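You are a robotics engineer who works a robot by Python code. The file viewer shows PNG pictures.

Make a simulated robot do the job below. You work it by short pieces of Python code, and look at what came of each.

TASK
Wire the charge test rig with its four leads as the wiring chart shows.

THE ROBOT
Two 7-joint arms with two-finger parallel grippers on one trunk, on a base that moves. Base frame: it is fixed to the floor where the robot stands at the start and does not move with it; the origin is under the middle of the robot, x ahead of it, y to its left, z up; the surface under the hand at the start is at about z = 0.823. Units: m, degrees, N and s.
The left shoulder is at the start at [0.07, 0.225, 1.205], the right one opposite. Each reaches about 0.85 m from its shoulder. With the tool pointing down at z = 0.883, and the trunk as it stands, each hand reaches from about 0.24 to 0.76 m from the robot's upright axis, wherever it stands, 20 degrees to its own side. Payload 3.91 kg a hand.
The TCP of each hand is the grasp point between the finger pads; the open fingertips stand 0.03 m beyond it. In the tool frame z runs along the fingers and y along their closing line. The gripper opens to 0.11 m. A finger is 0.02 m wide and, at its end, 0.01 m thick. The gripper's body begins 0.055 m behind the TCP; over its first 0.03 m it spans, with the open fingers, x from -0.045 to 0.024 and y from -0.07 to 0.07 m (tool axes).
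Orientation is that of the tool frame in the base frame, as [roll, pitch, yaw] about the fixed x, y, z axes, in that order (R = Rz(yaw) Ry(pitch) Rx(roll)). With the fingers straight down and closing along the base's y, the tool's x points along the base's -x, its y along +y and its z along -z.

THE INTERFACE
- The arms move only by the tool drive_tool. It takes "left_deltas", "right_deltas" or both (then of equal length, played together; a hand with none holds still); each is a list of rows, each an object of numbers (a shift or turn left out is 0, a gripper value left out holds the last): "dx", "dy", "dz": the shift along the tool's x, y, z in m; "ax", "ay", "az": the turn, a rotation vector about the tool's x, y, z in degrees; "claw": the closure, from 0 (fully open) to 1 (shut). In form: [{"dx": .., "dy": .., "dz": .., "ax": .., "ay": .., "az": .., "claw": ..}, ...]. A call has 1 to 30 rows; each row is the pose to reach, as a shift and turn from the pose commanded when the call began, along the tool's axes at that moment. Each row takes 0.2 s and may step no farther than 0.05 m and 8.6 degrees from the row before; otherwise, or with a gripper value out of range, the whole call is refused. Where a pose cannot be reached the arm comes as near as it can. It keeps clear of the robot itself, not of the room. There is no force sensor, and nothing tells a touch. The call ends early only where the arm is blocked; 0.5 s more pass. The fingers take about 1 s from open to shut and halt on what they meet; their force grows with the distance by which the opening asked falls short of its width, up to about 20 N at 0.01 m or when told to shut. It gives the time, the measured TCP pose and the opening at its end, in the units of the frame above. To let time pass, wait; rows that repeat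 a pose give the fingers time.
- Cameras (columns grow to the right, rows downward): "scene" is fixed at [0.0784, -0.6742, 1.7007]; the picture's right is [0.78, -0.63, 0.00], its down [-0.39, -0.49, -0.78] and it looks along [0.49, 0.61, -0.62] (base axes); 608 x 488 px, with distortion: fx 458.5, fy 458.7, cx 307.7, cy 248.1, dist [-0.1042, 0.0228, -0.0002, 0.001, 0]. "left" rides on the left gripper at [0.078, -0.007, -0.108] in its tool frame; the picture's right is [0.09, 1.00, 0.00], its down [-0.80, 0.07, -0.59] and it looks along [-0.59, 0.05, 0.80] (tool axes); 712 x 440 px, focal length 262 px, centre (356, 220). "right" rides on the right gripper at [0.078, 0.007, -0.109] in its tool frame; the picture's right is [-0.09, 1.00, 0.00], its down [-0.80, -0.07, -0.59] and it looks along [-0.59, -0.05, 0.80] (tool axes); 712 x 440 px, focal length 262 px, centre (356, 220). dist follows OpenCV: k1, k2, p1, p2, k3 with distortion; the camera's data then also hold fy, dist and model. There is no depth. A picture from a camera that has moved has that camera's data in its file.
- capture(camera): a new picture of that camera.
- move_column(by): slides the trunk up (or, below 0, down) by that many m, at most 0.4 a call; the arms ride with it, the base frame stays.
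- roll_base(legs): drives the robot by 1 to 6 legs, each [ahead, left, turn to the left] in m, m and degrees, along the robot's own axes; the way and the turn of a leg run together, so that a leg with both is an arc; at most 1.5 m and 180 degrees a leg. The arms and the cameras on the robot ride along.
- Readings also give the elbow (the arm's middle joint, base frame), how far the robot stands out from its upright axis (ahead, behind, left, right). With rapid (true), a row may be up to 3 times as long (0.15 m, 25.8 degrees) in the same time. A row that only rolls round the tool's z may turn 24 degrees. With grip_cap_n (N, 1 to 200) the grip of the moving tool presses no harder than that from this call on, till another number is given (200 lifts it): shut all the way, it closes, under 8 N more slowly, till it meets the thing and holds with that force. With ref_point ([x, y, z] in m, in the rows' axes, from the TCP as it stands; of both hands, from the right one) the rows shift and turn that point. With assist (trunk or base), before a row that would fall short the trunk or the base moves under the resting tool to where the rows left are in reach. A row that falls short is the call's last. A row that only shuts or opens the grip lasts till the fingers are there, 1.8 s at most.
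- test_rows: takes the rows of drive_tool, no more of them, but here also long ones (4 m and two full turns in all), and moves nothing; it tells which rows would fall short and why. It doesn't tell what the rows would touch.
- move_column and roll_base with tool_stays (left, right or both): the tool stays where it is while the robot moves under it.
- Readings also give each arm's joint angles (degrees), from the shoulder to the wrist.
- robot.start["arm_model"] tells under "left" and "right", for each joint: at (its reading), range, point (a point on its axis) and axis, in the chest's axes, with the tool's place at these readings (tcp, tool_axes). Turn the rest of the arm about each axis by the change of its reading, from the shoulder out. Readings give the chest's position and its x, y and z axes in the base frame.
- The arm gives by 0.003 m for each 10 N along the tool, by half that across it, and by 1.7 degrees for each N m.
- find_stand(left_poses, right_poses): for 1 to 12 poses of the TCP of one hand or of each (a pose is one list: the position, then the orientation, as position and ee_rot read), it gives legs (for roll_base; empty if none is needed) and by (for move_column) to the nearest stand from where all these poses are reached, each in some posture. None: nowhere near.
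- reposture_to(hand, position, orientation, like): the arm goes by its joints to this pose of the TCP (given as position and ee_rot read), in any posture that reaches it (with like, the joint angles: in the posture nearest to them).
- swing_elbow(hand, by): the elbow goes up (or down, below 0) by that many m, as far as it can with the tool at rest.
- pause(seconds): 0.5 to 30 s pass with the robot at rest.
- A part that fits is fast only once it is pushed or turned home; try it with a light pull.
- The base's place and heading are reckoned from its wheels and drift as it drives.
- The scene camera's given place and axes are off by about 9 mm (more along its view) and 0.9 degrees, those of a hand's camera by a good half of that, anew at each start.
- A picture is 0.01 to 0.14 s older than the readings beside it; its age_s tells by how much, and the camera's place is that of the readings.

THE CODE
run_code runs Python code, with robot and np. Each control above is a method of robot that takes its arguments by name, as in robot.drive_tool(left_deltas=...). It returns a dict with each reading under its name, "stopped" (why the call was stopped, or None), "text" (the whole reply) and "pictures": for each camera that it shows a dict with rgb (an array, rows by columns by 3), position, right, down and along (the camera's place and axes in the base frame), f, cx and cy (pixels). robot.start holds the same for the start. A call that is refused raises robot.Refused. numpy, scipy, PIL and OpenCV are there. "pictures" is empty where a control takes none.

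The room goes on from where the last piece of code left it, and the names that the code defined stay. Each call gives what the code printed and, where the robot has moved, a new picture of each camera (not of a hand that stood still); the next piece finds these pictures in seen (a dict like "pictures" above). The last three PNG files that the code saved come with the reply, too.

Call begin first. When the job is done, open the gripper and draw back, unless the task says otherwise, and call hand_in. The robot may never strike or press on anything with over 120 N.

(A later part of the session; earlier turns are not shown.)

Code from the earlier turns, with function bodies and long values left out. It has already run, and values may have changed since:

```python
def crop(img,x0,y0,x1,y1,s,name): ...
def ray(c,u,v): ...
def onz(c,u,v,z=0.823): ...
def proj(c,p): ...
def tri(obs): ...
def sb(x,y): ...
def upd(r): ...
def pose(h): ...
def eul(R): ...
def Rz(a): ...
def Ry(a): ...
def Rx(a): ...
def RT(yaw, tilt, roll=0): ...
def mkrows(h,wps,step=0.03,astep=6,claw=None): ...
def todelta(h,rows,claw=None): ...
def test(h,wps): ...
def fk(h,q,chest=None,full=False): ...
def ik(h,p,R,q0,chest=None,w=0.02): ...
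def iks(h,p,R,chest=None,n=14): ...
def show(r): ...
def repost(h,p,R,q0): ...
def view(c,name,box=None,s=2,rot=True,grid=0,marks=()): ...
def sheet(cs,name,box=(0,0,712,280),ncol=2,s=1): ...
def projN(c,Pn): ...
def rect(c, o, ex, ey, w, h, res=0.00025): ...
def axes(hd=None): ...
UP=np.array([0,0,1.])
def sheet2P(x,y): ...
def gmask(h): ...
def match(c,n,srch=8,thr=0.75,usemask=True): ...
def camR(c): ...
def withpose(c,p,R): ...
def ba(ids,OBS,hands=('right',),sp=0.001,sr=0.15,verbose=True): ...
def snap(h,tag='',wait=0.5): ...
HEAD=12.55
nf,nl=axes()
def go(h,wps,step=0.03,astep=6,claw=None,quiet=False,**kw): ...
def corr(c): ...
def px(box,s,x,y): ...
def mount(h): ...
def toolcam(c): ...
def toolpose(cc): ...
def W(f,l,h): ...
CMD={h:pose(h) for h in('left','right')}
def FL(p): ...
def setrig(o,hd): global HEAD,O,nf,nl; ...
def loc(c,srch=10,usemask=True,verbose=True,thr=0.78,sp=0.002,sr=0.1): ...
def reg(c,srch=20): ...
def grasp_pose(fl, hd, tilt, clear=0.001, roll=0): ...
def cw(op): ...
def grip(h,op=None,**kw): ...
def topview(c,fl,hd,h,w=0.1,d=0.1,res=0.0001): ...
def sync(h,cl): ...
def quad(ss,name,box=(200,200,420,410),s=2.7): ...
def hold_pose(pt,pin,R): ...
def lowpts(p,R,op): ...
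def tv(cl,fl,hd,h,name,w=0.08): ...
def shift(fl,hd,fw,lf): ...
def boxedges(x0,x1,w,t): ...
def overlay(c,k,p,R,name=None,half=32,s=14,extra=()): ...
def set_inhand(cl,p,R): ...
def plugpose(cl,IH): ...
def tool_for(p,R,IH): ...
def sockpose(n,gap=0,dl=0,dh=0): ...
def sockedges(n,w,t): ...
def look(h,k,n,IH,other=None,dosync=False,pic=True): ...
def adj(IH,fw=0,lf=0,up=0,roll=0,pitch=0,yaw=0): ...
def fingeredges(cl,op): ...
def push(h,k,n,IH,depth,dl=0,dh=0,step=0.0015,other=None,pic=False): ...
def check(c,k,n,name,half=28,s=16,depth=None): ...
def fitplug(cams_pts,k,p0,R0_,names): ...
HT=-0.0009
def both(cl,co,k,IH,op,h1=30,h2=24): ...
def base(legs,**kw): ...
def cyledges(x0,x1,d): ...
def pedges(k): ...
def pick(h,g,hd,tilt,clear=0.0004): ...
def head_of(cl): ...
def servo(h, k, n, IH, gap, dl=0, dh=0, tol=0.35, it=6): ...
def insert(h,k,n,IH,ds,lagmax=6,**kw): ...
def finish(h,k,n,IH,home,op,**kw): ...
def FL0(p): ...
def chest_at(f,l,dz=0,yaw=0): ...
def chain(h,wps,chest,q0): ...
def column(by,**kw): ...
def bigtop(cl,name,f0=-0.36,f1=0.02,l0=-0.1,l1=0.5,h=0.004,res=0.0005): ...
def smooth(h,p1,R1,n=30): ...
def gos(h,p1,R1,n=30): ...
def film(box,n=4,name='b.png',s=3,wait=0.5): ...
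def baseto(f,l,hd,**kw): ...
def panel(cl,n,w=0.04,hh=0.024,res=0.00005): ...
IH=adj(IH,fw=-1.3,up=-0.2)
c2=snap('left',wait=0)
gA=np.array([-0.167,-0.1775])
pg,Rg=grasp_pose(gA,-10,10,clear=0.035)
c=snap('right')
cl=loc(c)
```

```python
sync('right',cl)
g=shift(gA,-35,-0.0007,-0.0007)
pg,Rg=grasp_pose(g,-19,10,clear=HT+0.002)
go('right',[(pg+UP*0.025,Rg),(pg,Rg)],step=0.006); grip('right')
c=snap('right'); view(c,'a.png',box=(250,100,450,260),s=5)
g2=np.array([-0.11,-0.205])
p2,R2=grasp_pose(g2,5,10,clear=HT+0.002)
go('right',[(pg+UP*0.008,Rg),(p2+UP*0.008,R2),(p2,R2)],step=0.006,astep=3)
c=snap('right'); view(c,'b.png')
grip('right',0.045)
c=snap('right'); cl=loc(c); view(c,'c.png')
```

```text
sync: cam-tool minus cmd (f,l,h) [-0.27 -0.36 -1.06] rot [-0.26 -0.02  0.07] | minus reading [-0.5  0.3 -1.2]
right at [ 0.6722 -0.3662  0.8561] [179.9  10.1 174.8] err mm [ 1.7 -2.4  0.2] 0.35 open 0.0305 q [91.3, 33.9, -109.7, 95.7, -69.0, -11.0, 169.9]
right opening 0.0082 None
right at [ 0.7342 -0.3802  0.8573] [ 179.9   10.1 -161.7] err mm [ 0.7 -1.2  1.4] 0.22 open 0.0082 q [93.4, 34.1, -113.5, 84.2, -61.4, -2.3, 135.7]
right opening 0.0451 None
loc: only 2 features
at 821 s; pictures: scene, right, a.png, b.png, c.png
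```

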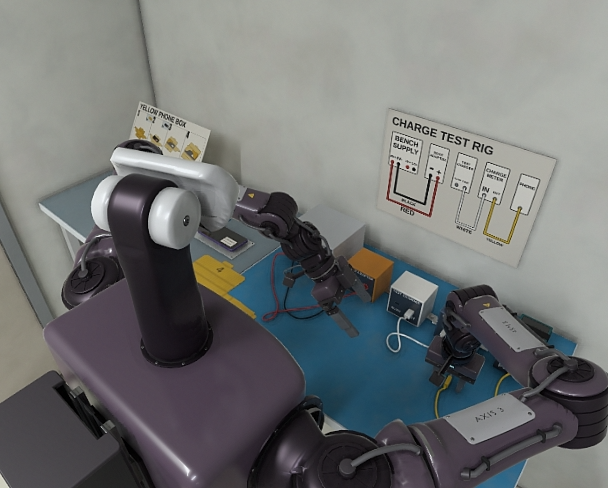

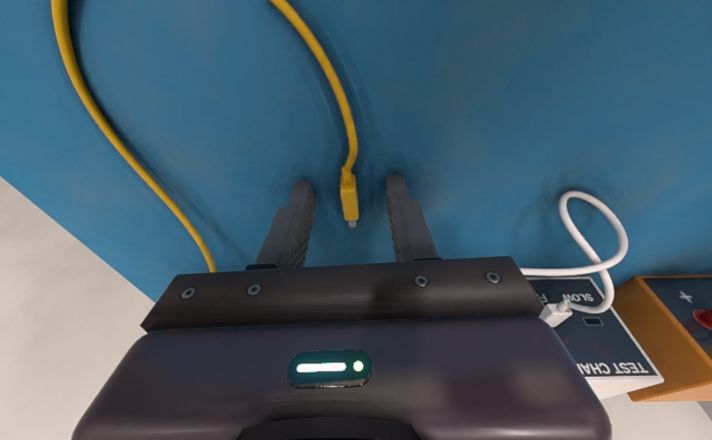

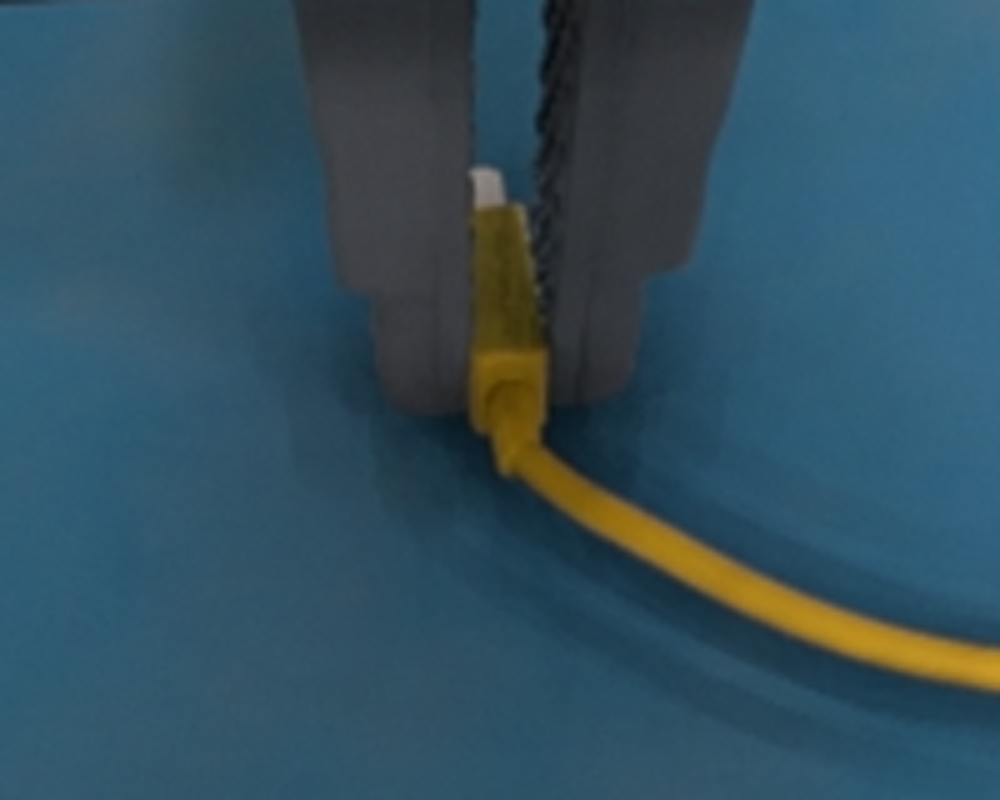

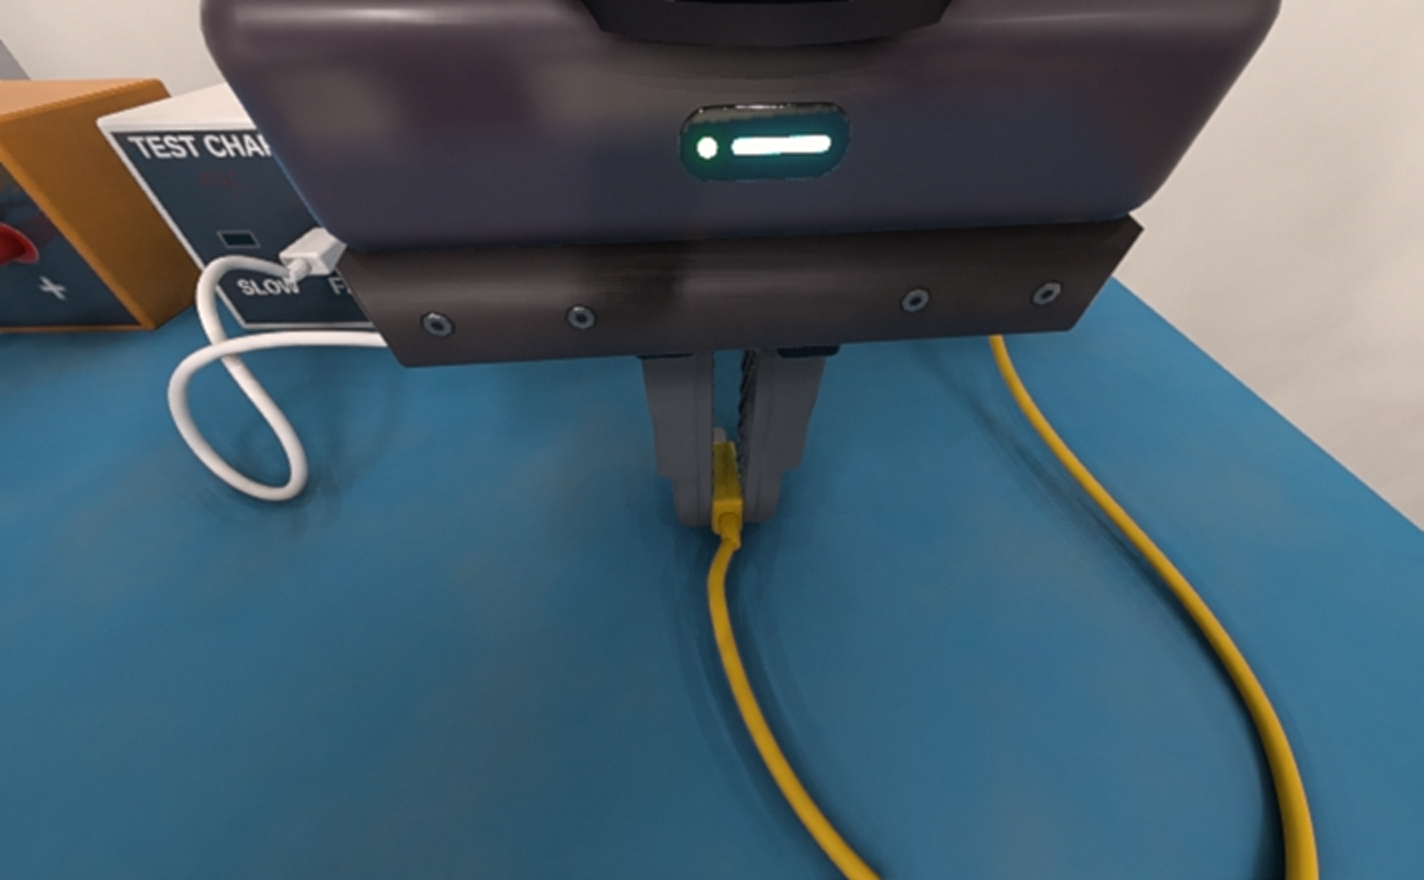

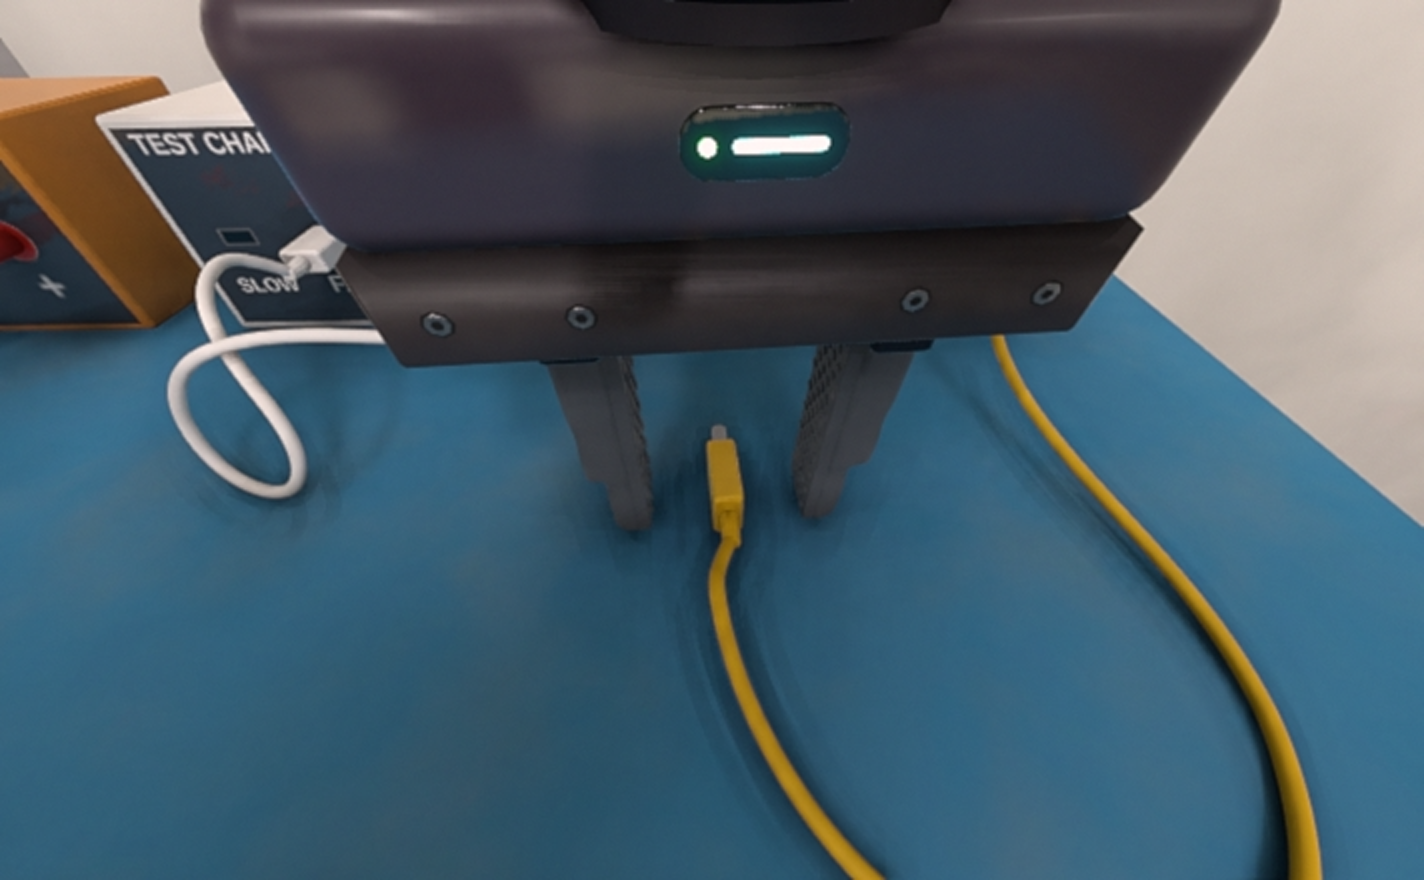

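```python
CMD['right']=toolpose(cl)
grip('right',0.036)
def side(lf,clear=0.0105,tilt=2): return grasp_pose(shift(g2,5,0,lf),5,tilt,clear=HT+clear)
go('right',[side(0.0),side(0.012)],step=0.004,astep=3)
go('right',[side(0.021)],step=0.0015)
c=snap('right'); view(c,'a.png',box=(250,100,450,260),s=5)
go('right',[side(0.030)],step=0.0015)
c=snap('right'); view(c,'b.png',box=(250,100,450,260),s=5)
c2=snap('left',wait=0); view(c2,'c.png',box=(250,60,450,200),s=6)
```

```text
right opening 0.036 None
right at [ 0.735  -0.3654  0.8649] [-179.9    2.2 -161.2] err mm [1.3 0.9 1.5] 0.38 open 0.036 q [93.4, 26.6, -112.6, 74.1, -68.7, 6.8, 133.2]
right at [ 0.7318 -0.3565  0.8646] [-179.9    2.2 -161.2] err mm [1.  1.2 1.2] 0.38 open 0.036 q [93.2, 25.7, -112.1, 74.2, -69.0, 6.5, 134.2]
right at [ 0.729  -0.3475  0.8662] [-179.9    2.2 -161.2] err mm [1.  1.7 2.8] 0.38 open 0.0363 q [92.9, 24.6, -111.7, 73.8, -69.3, 6.4, 134.9]
at 828 s; pictures: scene, right, a.png, b.png, c.png
```

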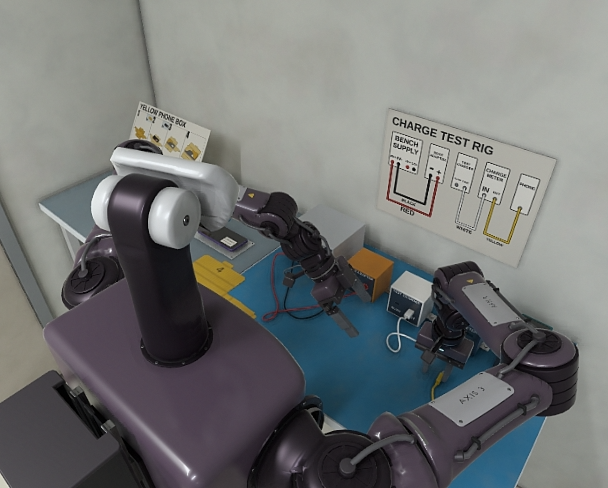

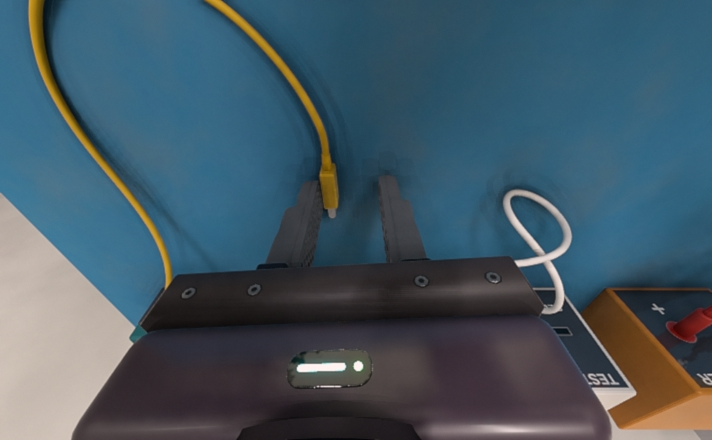

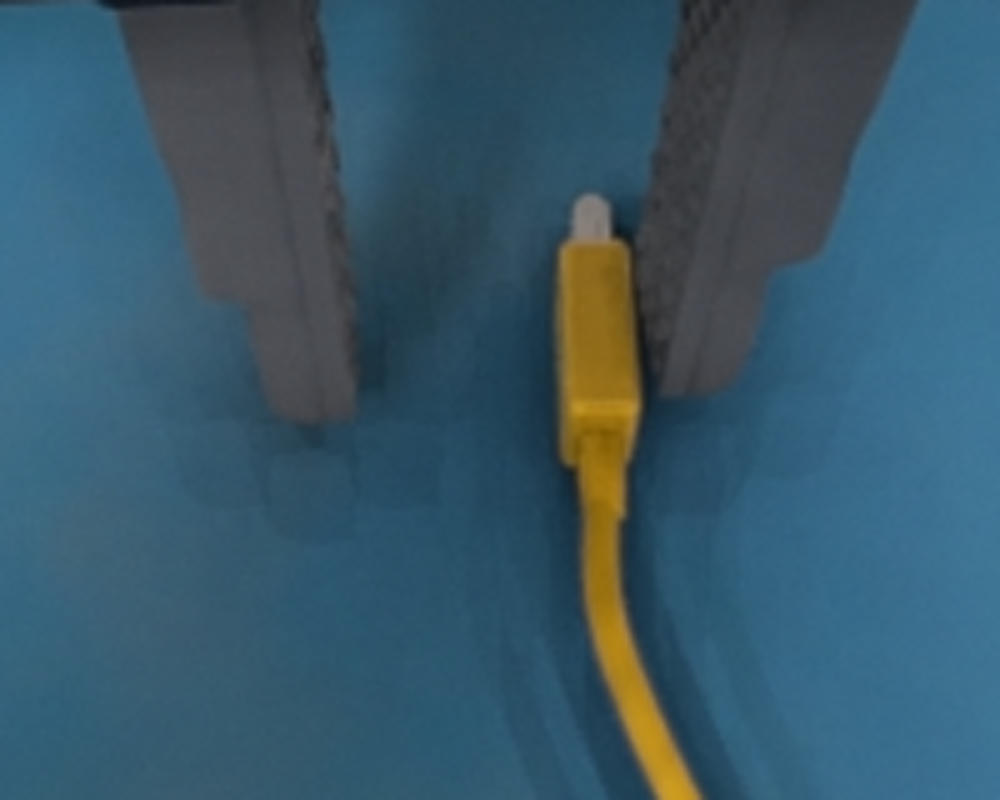

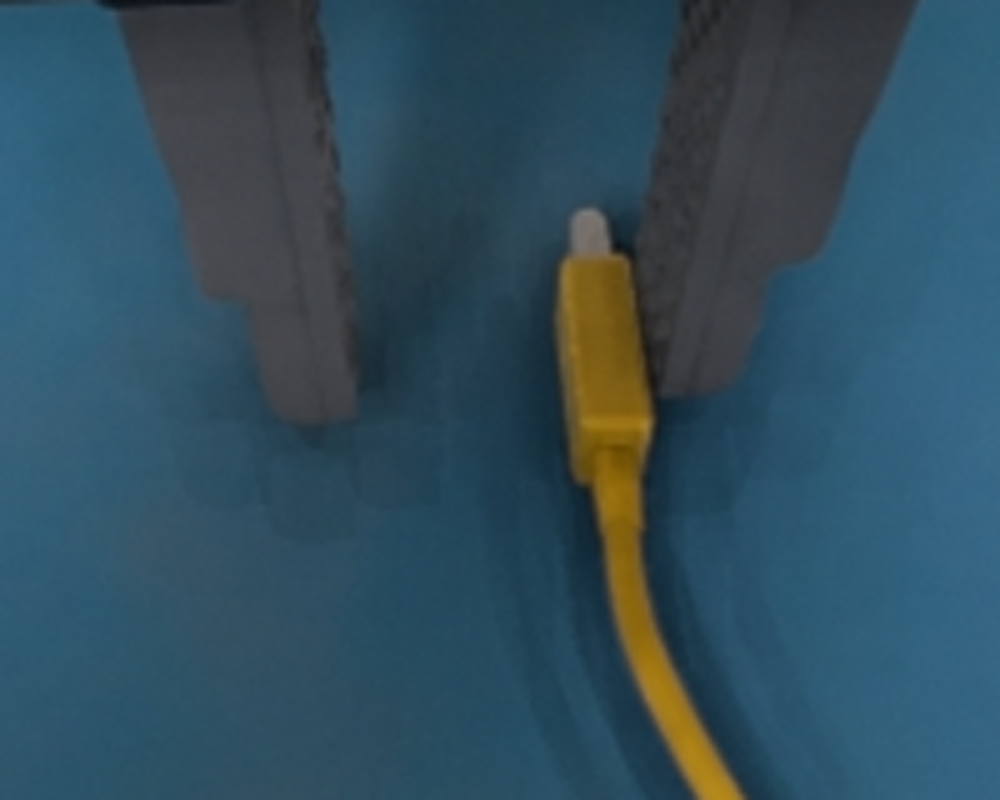

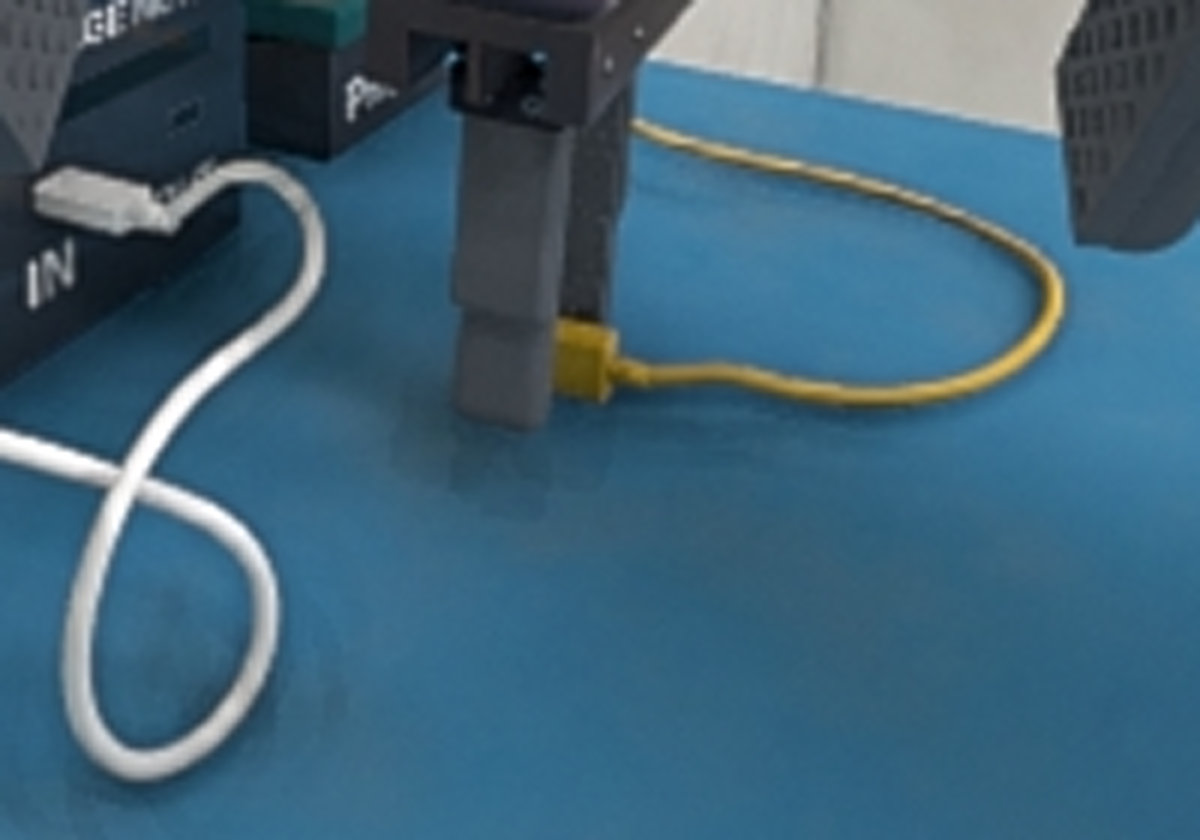

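```python
go('right',[side(0.028),side(0.028,0.007)],step=0.003,quiet=True)
go('right',[side(0.030,0.007),side(0.037,0.014)],step=0.0012)
c=snap('right'); view(c,'a.png',box=(250,100,450,260),s=5)
go('right',[side(0.043,0.0135)],step=0.0012)
c=snap('right'); view(c,'b.png',box=(250,100,450,260),s=5)
c2=snap('left',wait=0); view(c2,'c.png',box=(250,60,450,200),s=6)
```

```text
right at [ 0.7255 -0.3418  0.8679] [-179.9    2.2 -161.2] err mm [-0.3  0.8  1. ] 0.38 open 0.0363 q [92.9, 23.6, -111.9, 73.6, -69.1, 6.4, 135.8]
right at [ 0.7232 -0.3353  0.8679] [-179.9    2.2 -161.2] err mm [-0.6  1.6  1.5] 0.38 open 0.0363 q [92.6, 22.9, -111.6, 73.5, -69.2, 6.2, 136.3]
at 834 s; pictures: scene, right, a.png, b.png, c.png
```

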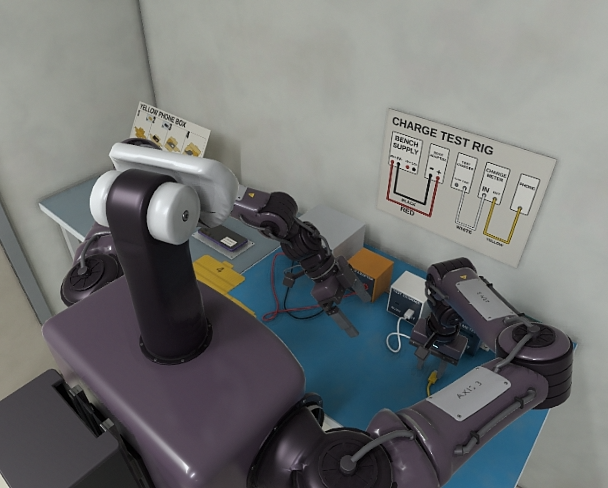

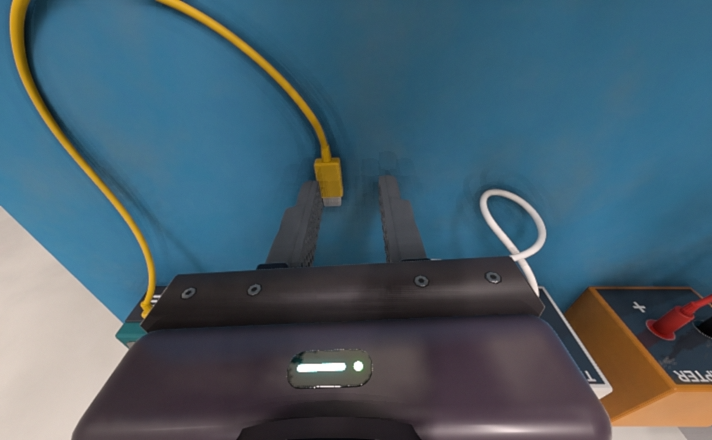

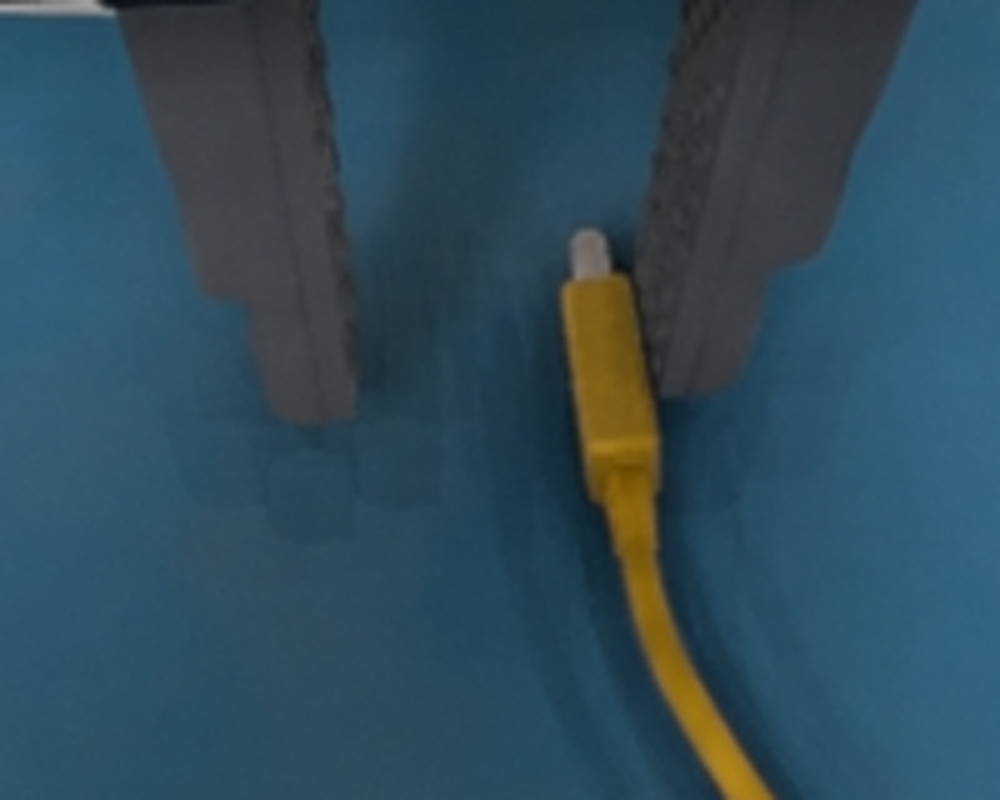

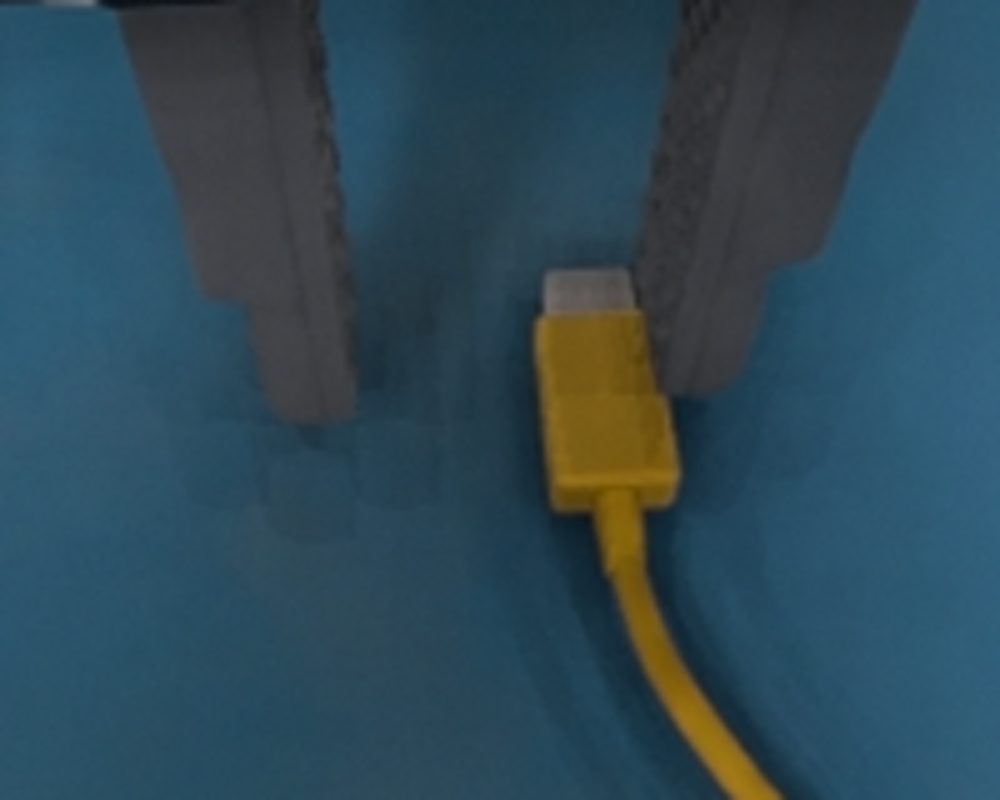

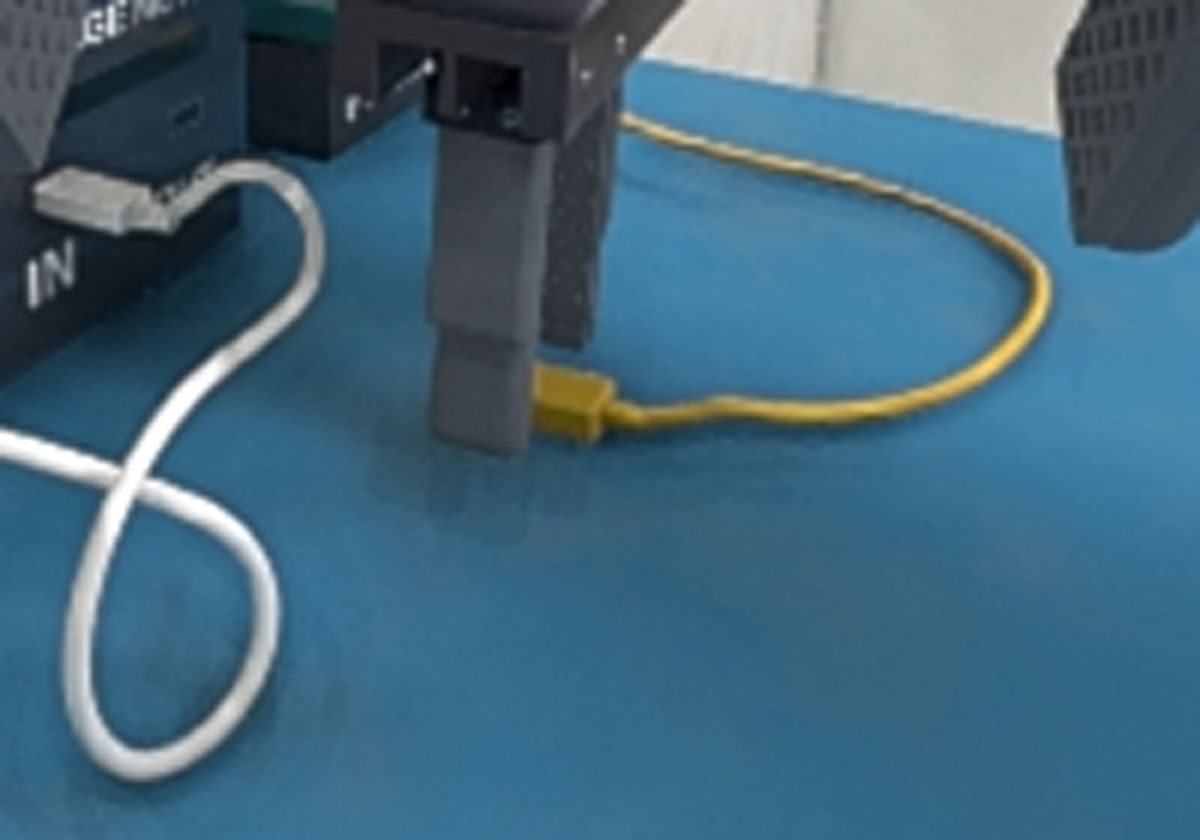

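```python
gA=np.array(shift(g2,5,-0.006,0.031)); hdA=10
pg,Rg=grasp_pose(gA,hdA,10,clear=HT+0.03)
p,R=CMD['right']
go('right',[(p+UP*0.012,R),(pg,Rg)],step=0.008,astep=4)
c=snap('right'); cl=loc(c); view(c,'a.png'); tv(cl,gA,hdA,HT+0.00425,'b.png'); print(gA); clA=cl
```

```text
right at [ 0.7184 -0.3512  0.8853] [ 179.9   10.4 -156.3] err mm [0.2 0.7 1.4] 0.47 open 0.0363 q [95.0, 32.2, -110.8, 87.1, -64.6, -2.3, 134.9]
loc: n 3 / 3 shift(f,l,h) [-0.18  1.52 -0.86] rot [-0.01  0.01 -0.03] med res 0.06
[-0.1187 -0.1746]
at 836 s; pictures: scene, right, a.png, b.png
```

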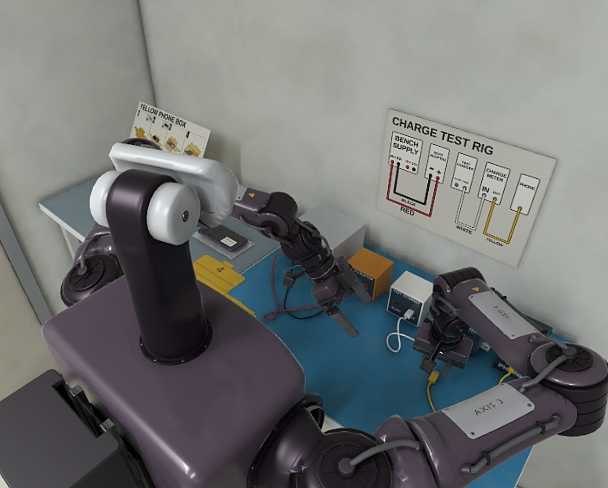

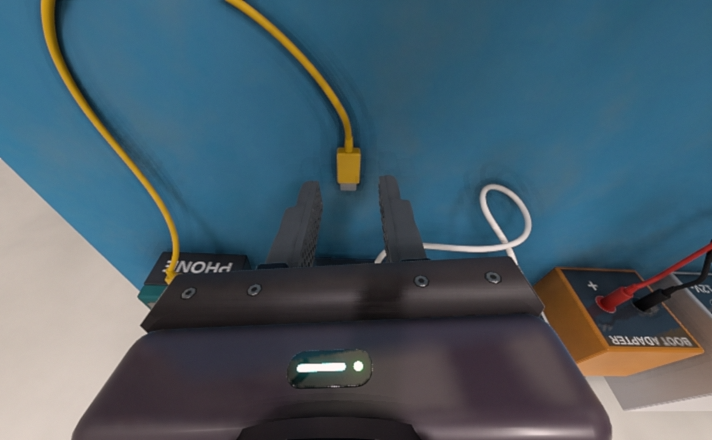

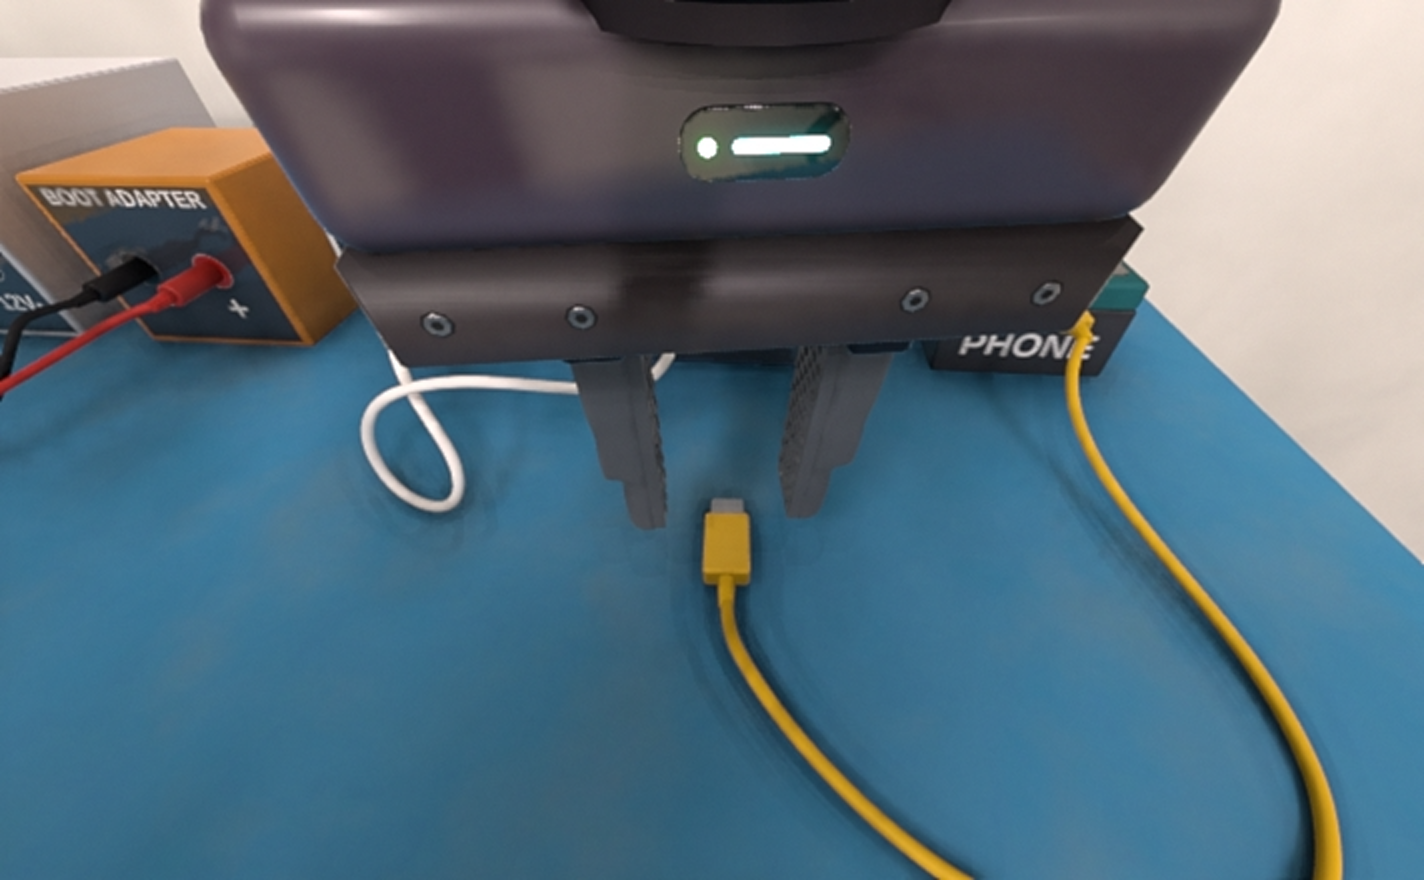

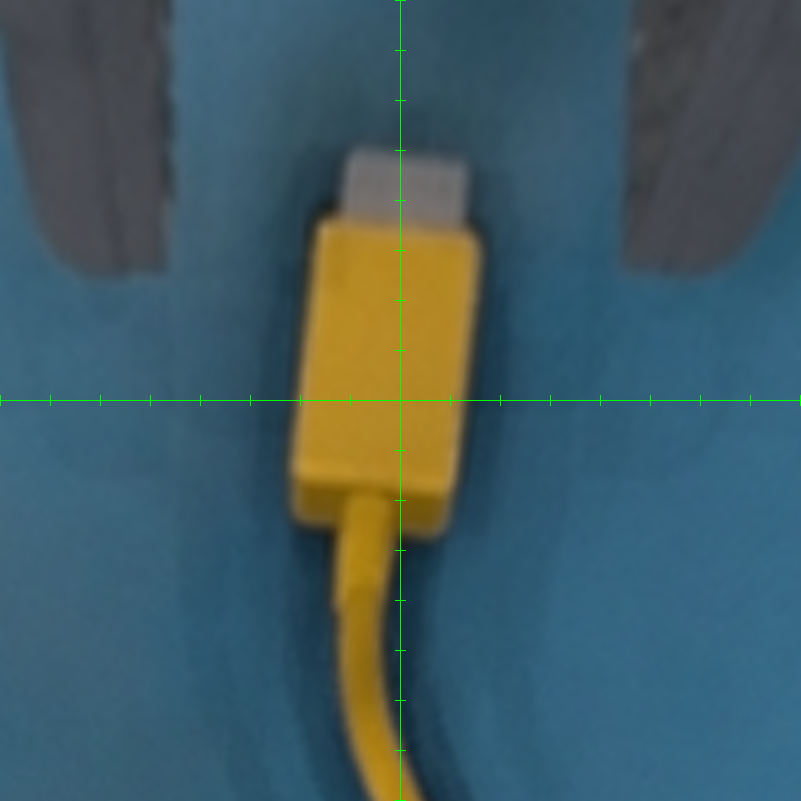

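```python
sync('right',clA)
g=np.array(shift(gA,hdA,-0.0006,0.0019)); hd=4.4
grip('right',0.028)
pg,Rg,clg=pick('right',g,hd,10)
tv(clg,g,hd,HT+0.00425,'a.png')
tip=shift(g,hd,0.0245,0); IH=set_inhand(clg,W(tip[0],tip[1],HT+0.00425),Rz(head_of(clg))); print(IH[0],head_of(clg),HEAD)
p,R=plugpose(clg,IH); overlay(clg,'A',p,R,'b.png',half=32,s=15)
```

```text
sync: cam-tool minus cmd (f,l,h) [1.14 2.14 1.84] rot [ 0.16 -0.09  0.15] | minus reading [0.2 1.2 0.6]
right opening 0.0279 None
right at [ 0.7185 -0.3499  0.8668] [ 179.9    9.9 -161.8] err mm [1.8 0.  0.5] 0.35 open 0.0279 q [92.4, 31.2, -110.5, 85.6, -64.2, -4.3, 140.0]
loc: only 1 features
right at [ 0.7166 -0.3523  0.8541] [ 179.9    9.8 -161.8] err mm [-0.1 -2.4 -0.2] 0.39 open 0.0279 q [91.0, 31.0, -110.9, 84.9, -63.1, -5.1, 139.4]
right opening 0.0149 None
loc: only 1 features
tool [-0.1248 -0.1755  0.0314] wanted [-0.1248 -0.1733  0.0308]
[-0.0246  0.0021  0.0328] 17.968406851260177 13.491967704298556
at 841 s; pictures: scene, right, a.png, b.png
```

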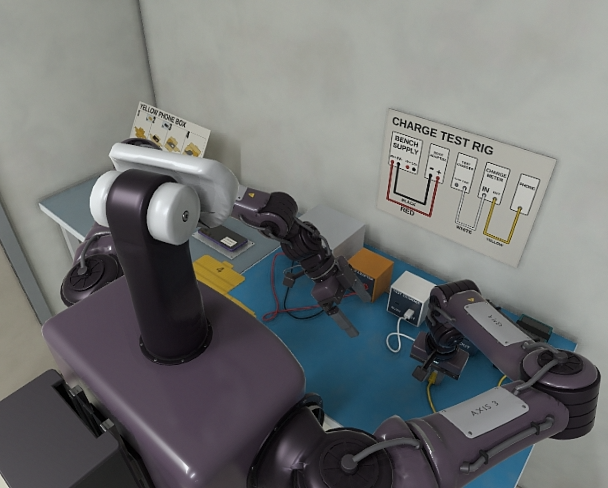

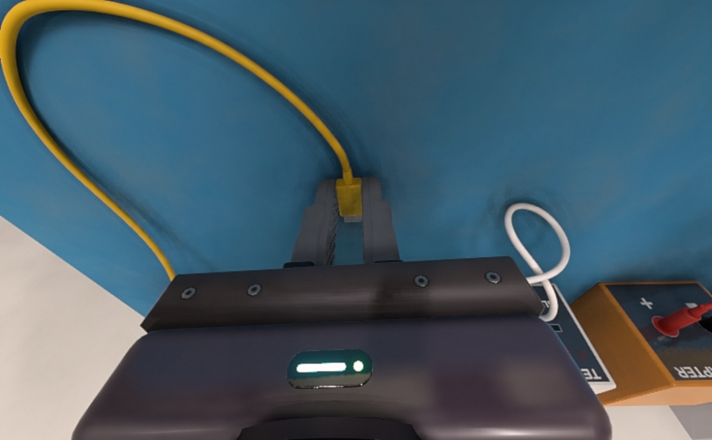

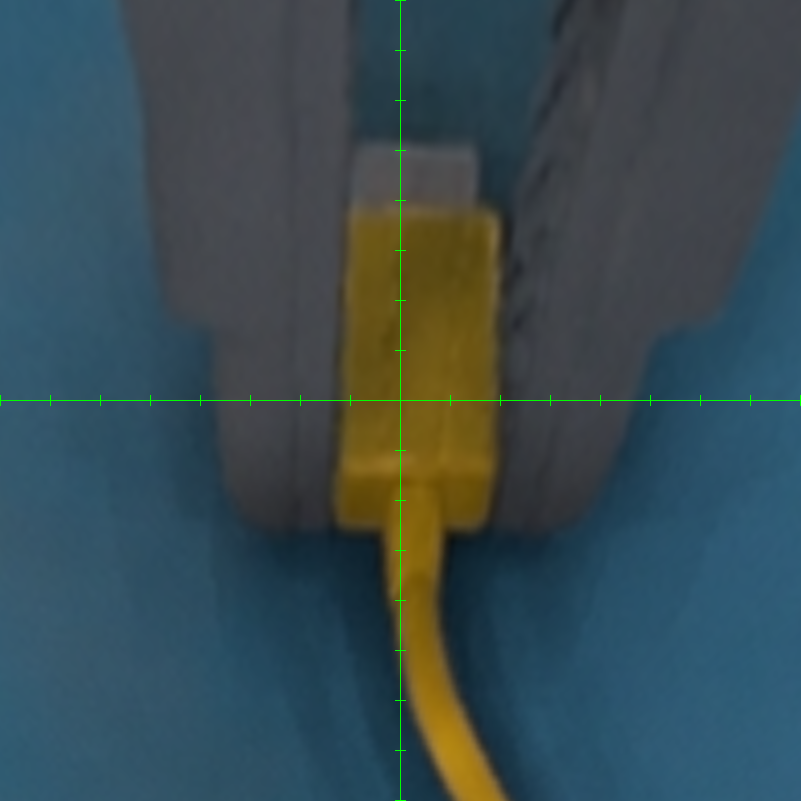

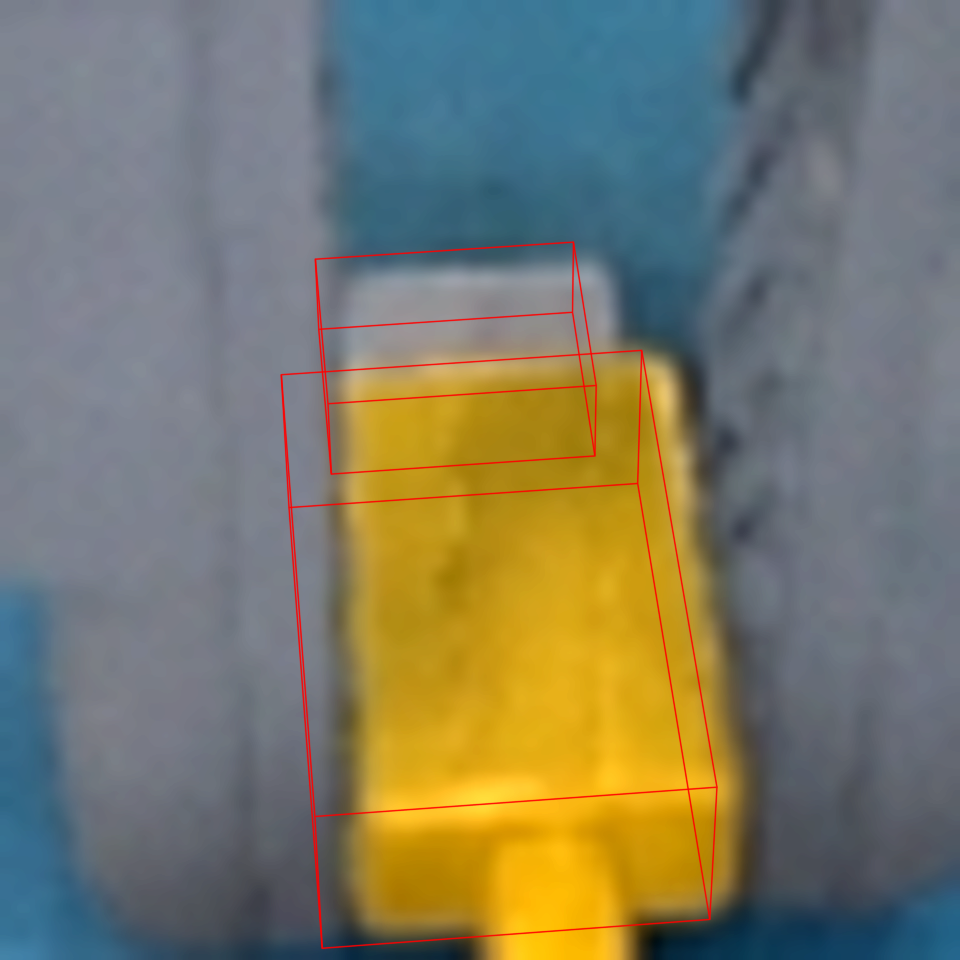

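```python
IH=adj(IH,lf=-1.5,fw=-0.3,up=-0.2); print(IH[0])
CMD['right']=toolpose(clg); p,R=CMD['right']
pt,Rt=tool_for(*sockpose('OUT',0.012),IH)
go('right',[(p+UP*0.02,R),(pt-nf*0.05,Rt),(pt,Rt)],step=0.008)
wps=[(W(-0.12,-0.03,0.17),RT(HEAD-82,42)),(W(-0.085,-0.062,0.135),RT(HEAD-86,42))]
r=test('left',wps)
if 'every row' in r['text']:
    go('left',wps,step=0.012)
    cl,co=look('right','A','OUT',IH,other='left'); both(cl,co,'A',IH,0.015,h1=32,h2=28)
```

```text
[-0.0243  0.0006  0.0329]
right at [ 0.8004 -0.3473  0.8949] [ 179.9   10.1 -166.5] err mm [-1.5  1.4 -0.2] 0.18 open 0.0149 q [93.2, 21.7, -110.3, 61.9, -66.6, 4.6, 132.3]
every row is in reach
left at [ 0.7272 -0.2319  0.9577] [180.  42. 107.] err mm [-2.2  0.5 -0.8] 0.49 open 0.1 q [98.0, 20.6, -116.5, 74.9, -27.2, 30.4, 74.7]
loc: n 3 / 3 shift(f,l,h) [-2.06  2.39 -0.04] rot [-0.05 -0.07 -0.05] med res 0.1
tip rel socket (f,l,h) mm [-13.16   1.33  -0.49] rot [-0.11 -0.26  0.03] | tool-cmd [-1.28  1.37 -0.62] n 3
loc: only 2 features
at 848 s; pictures: scene, right, left, a.png, b.png
```

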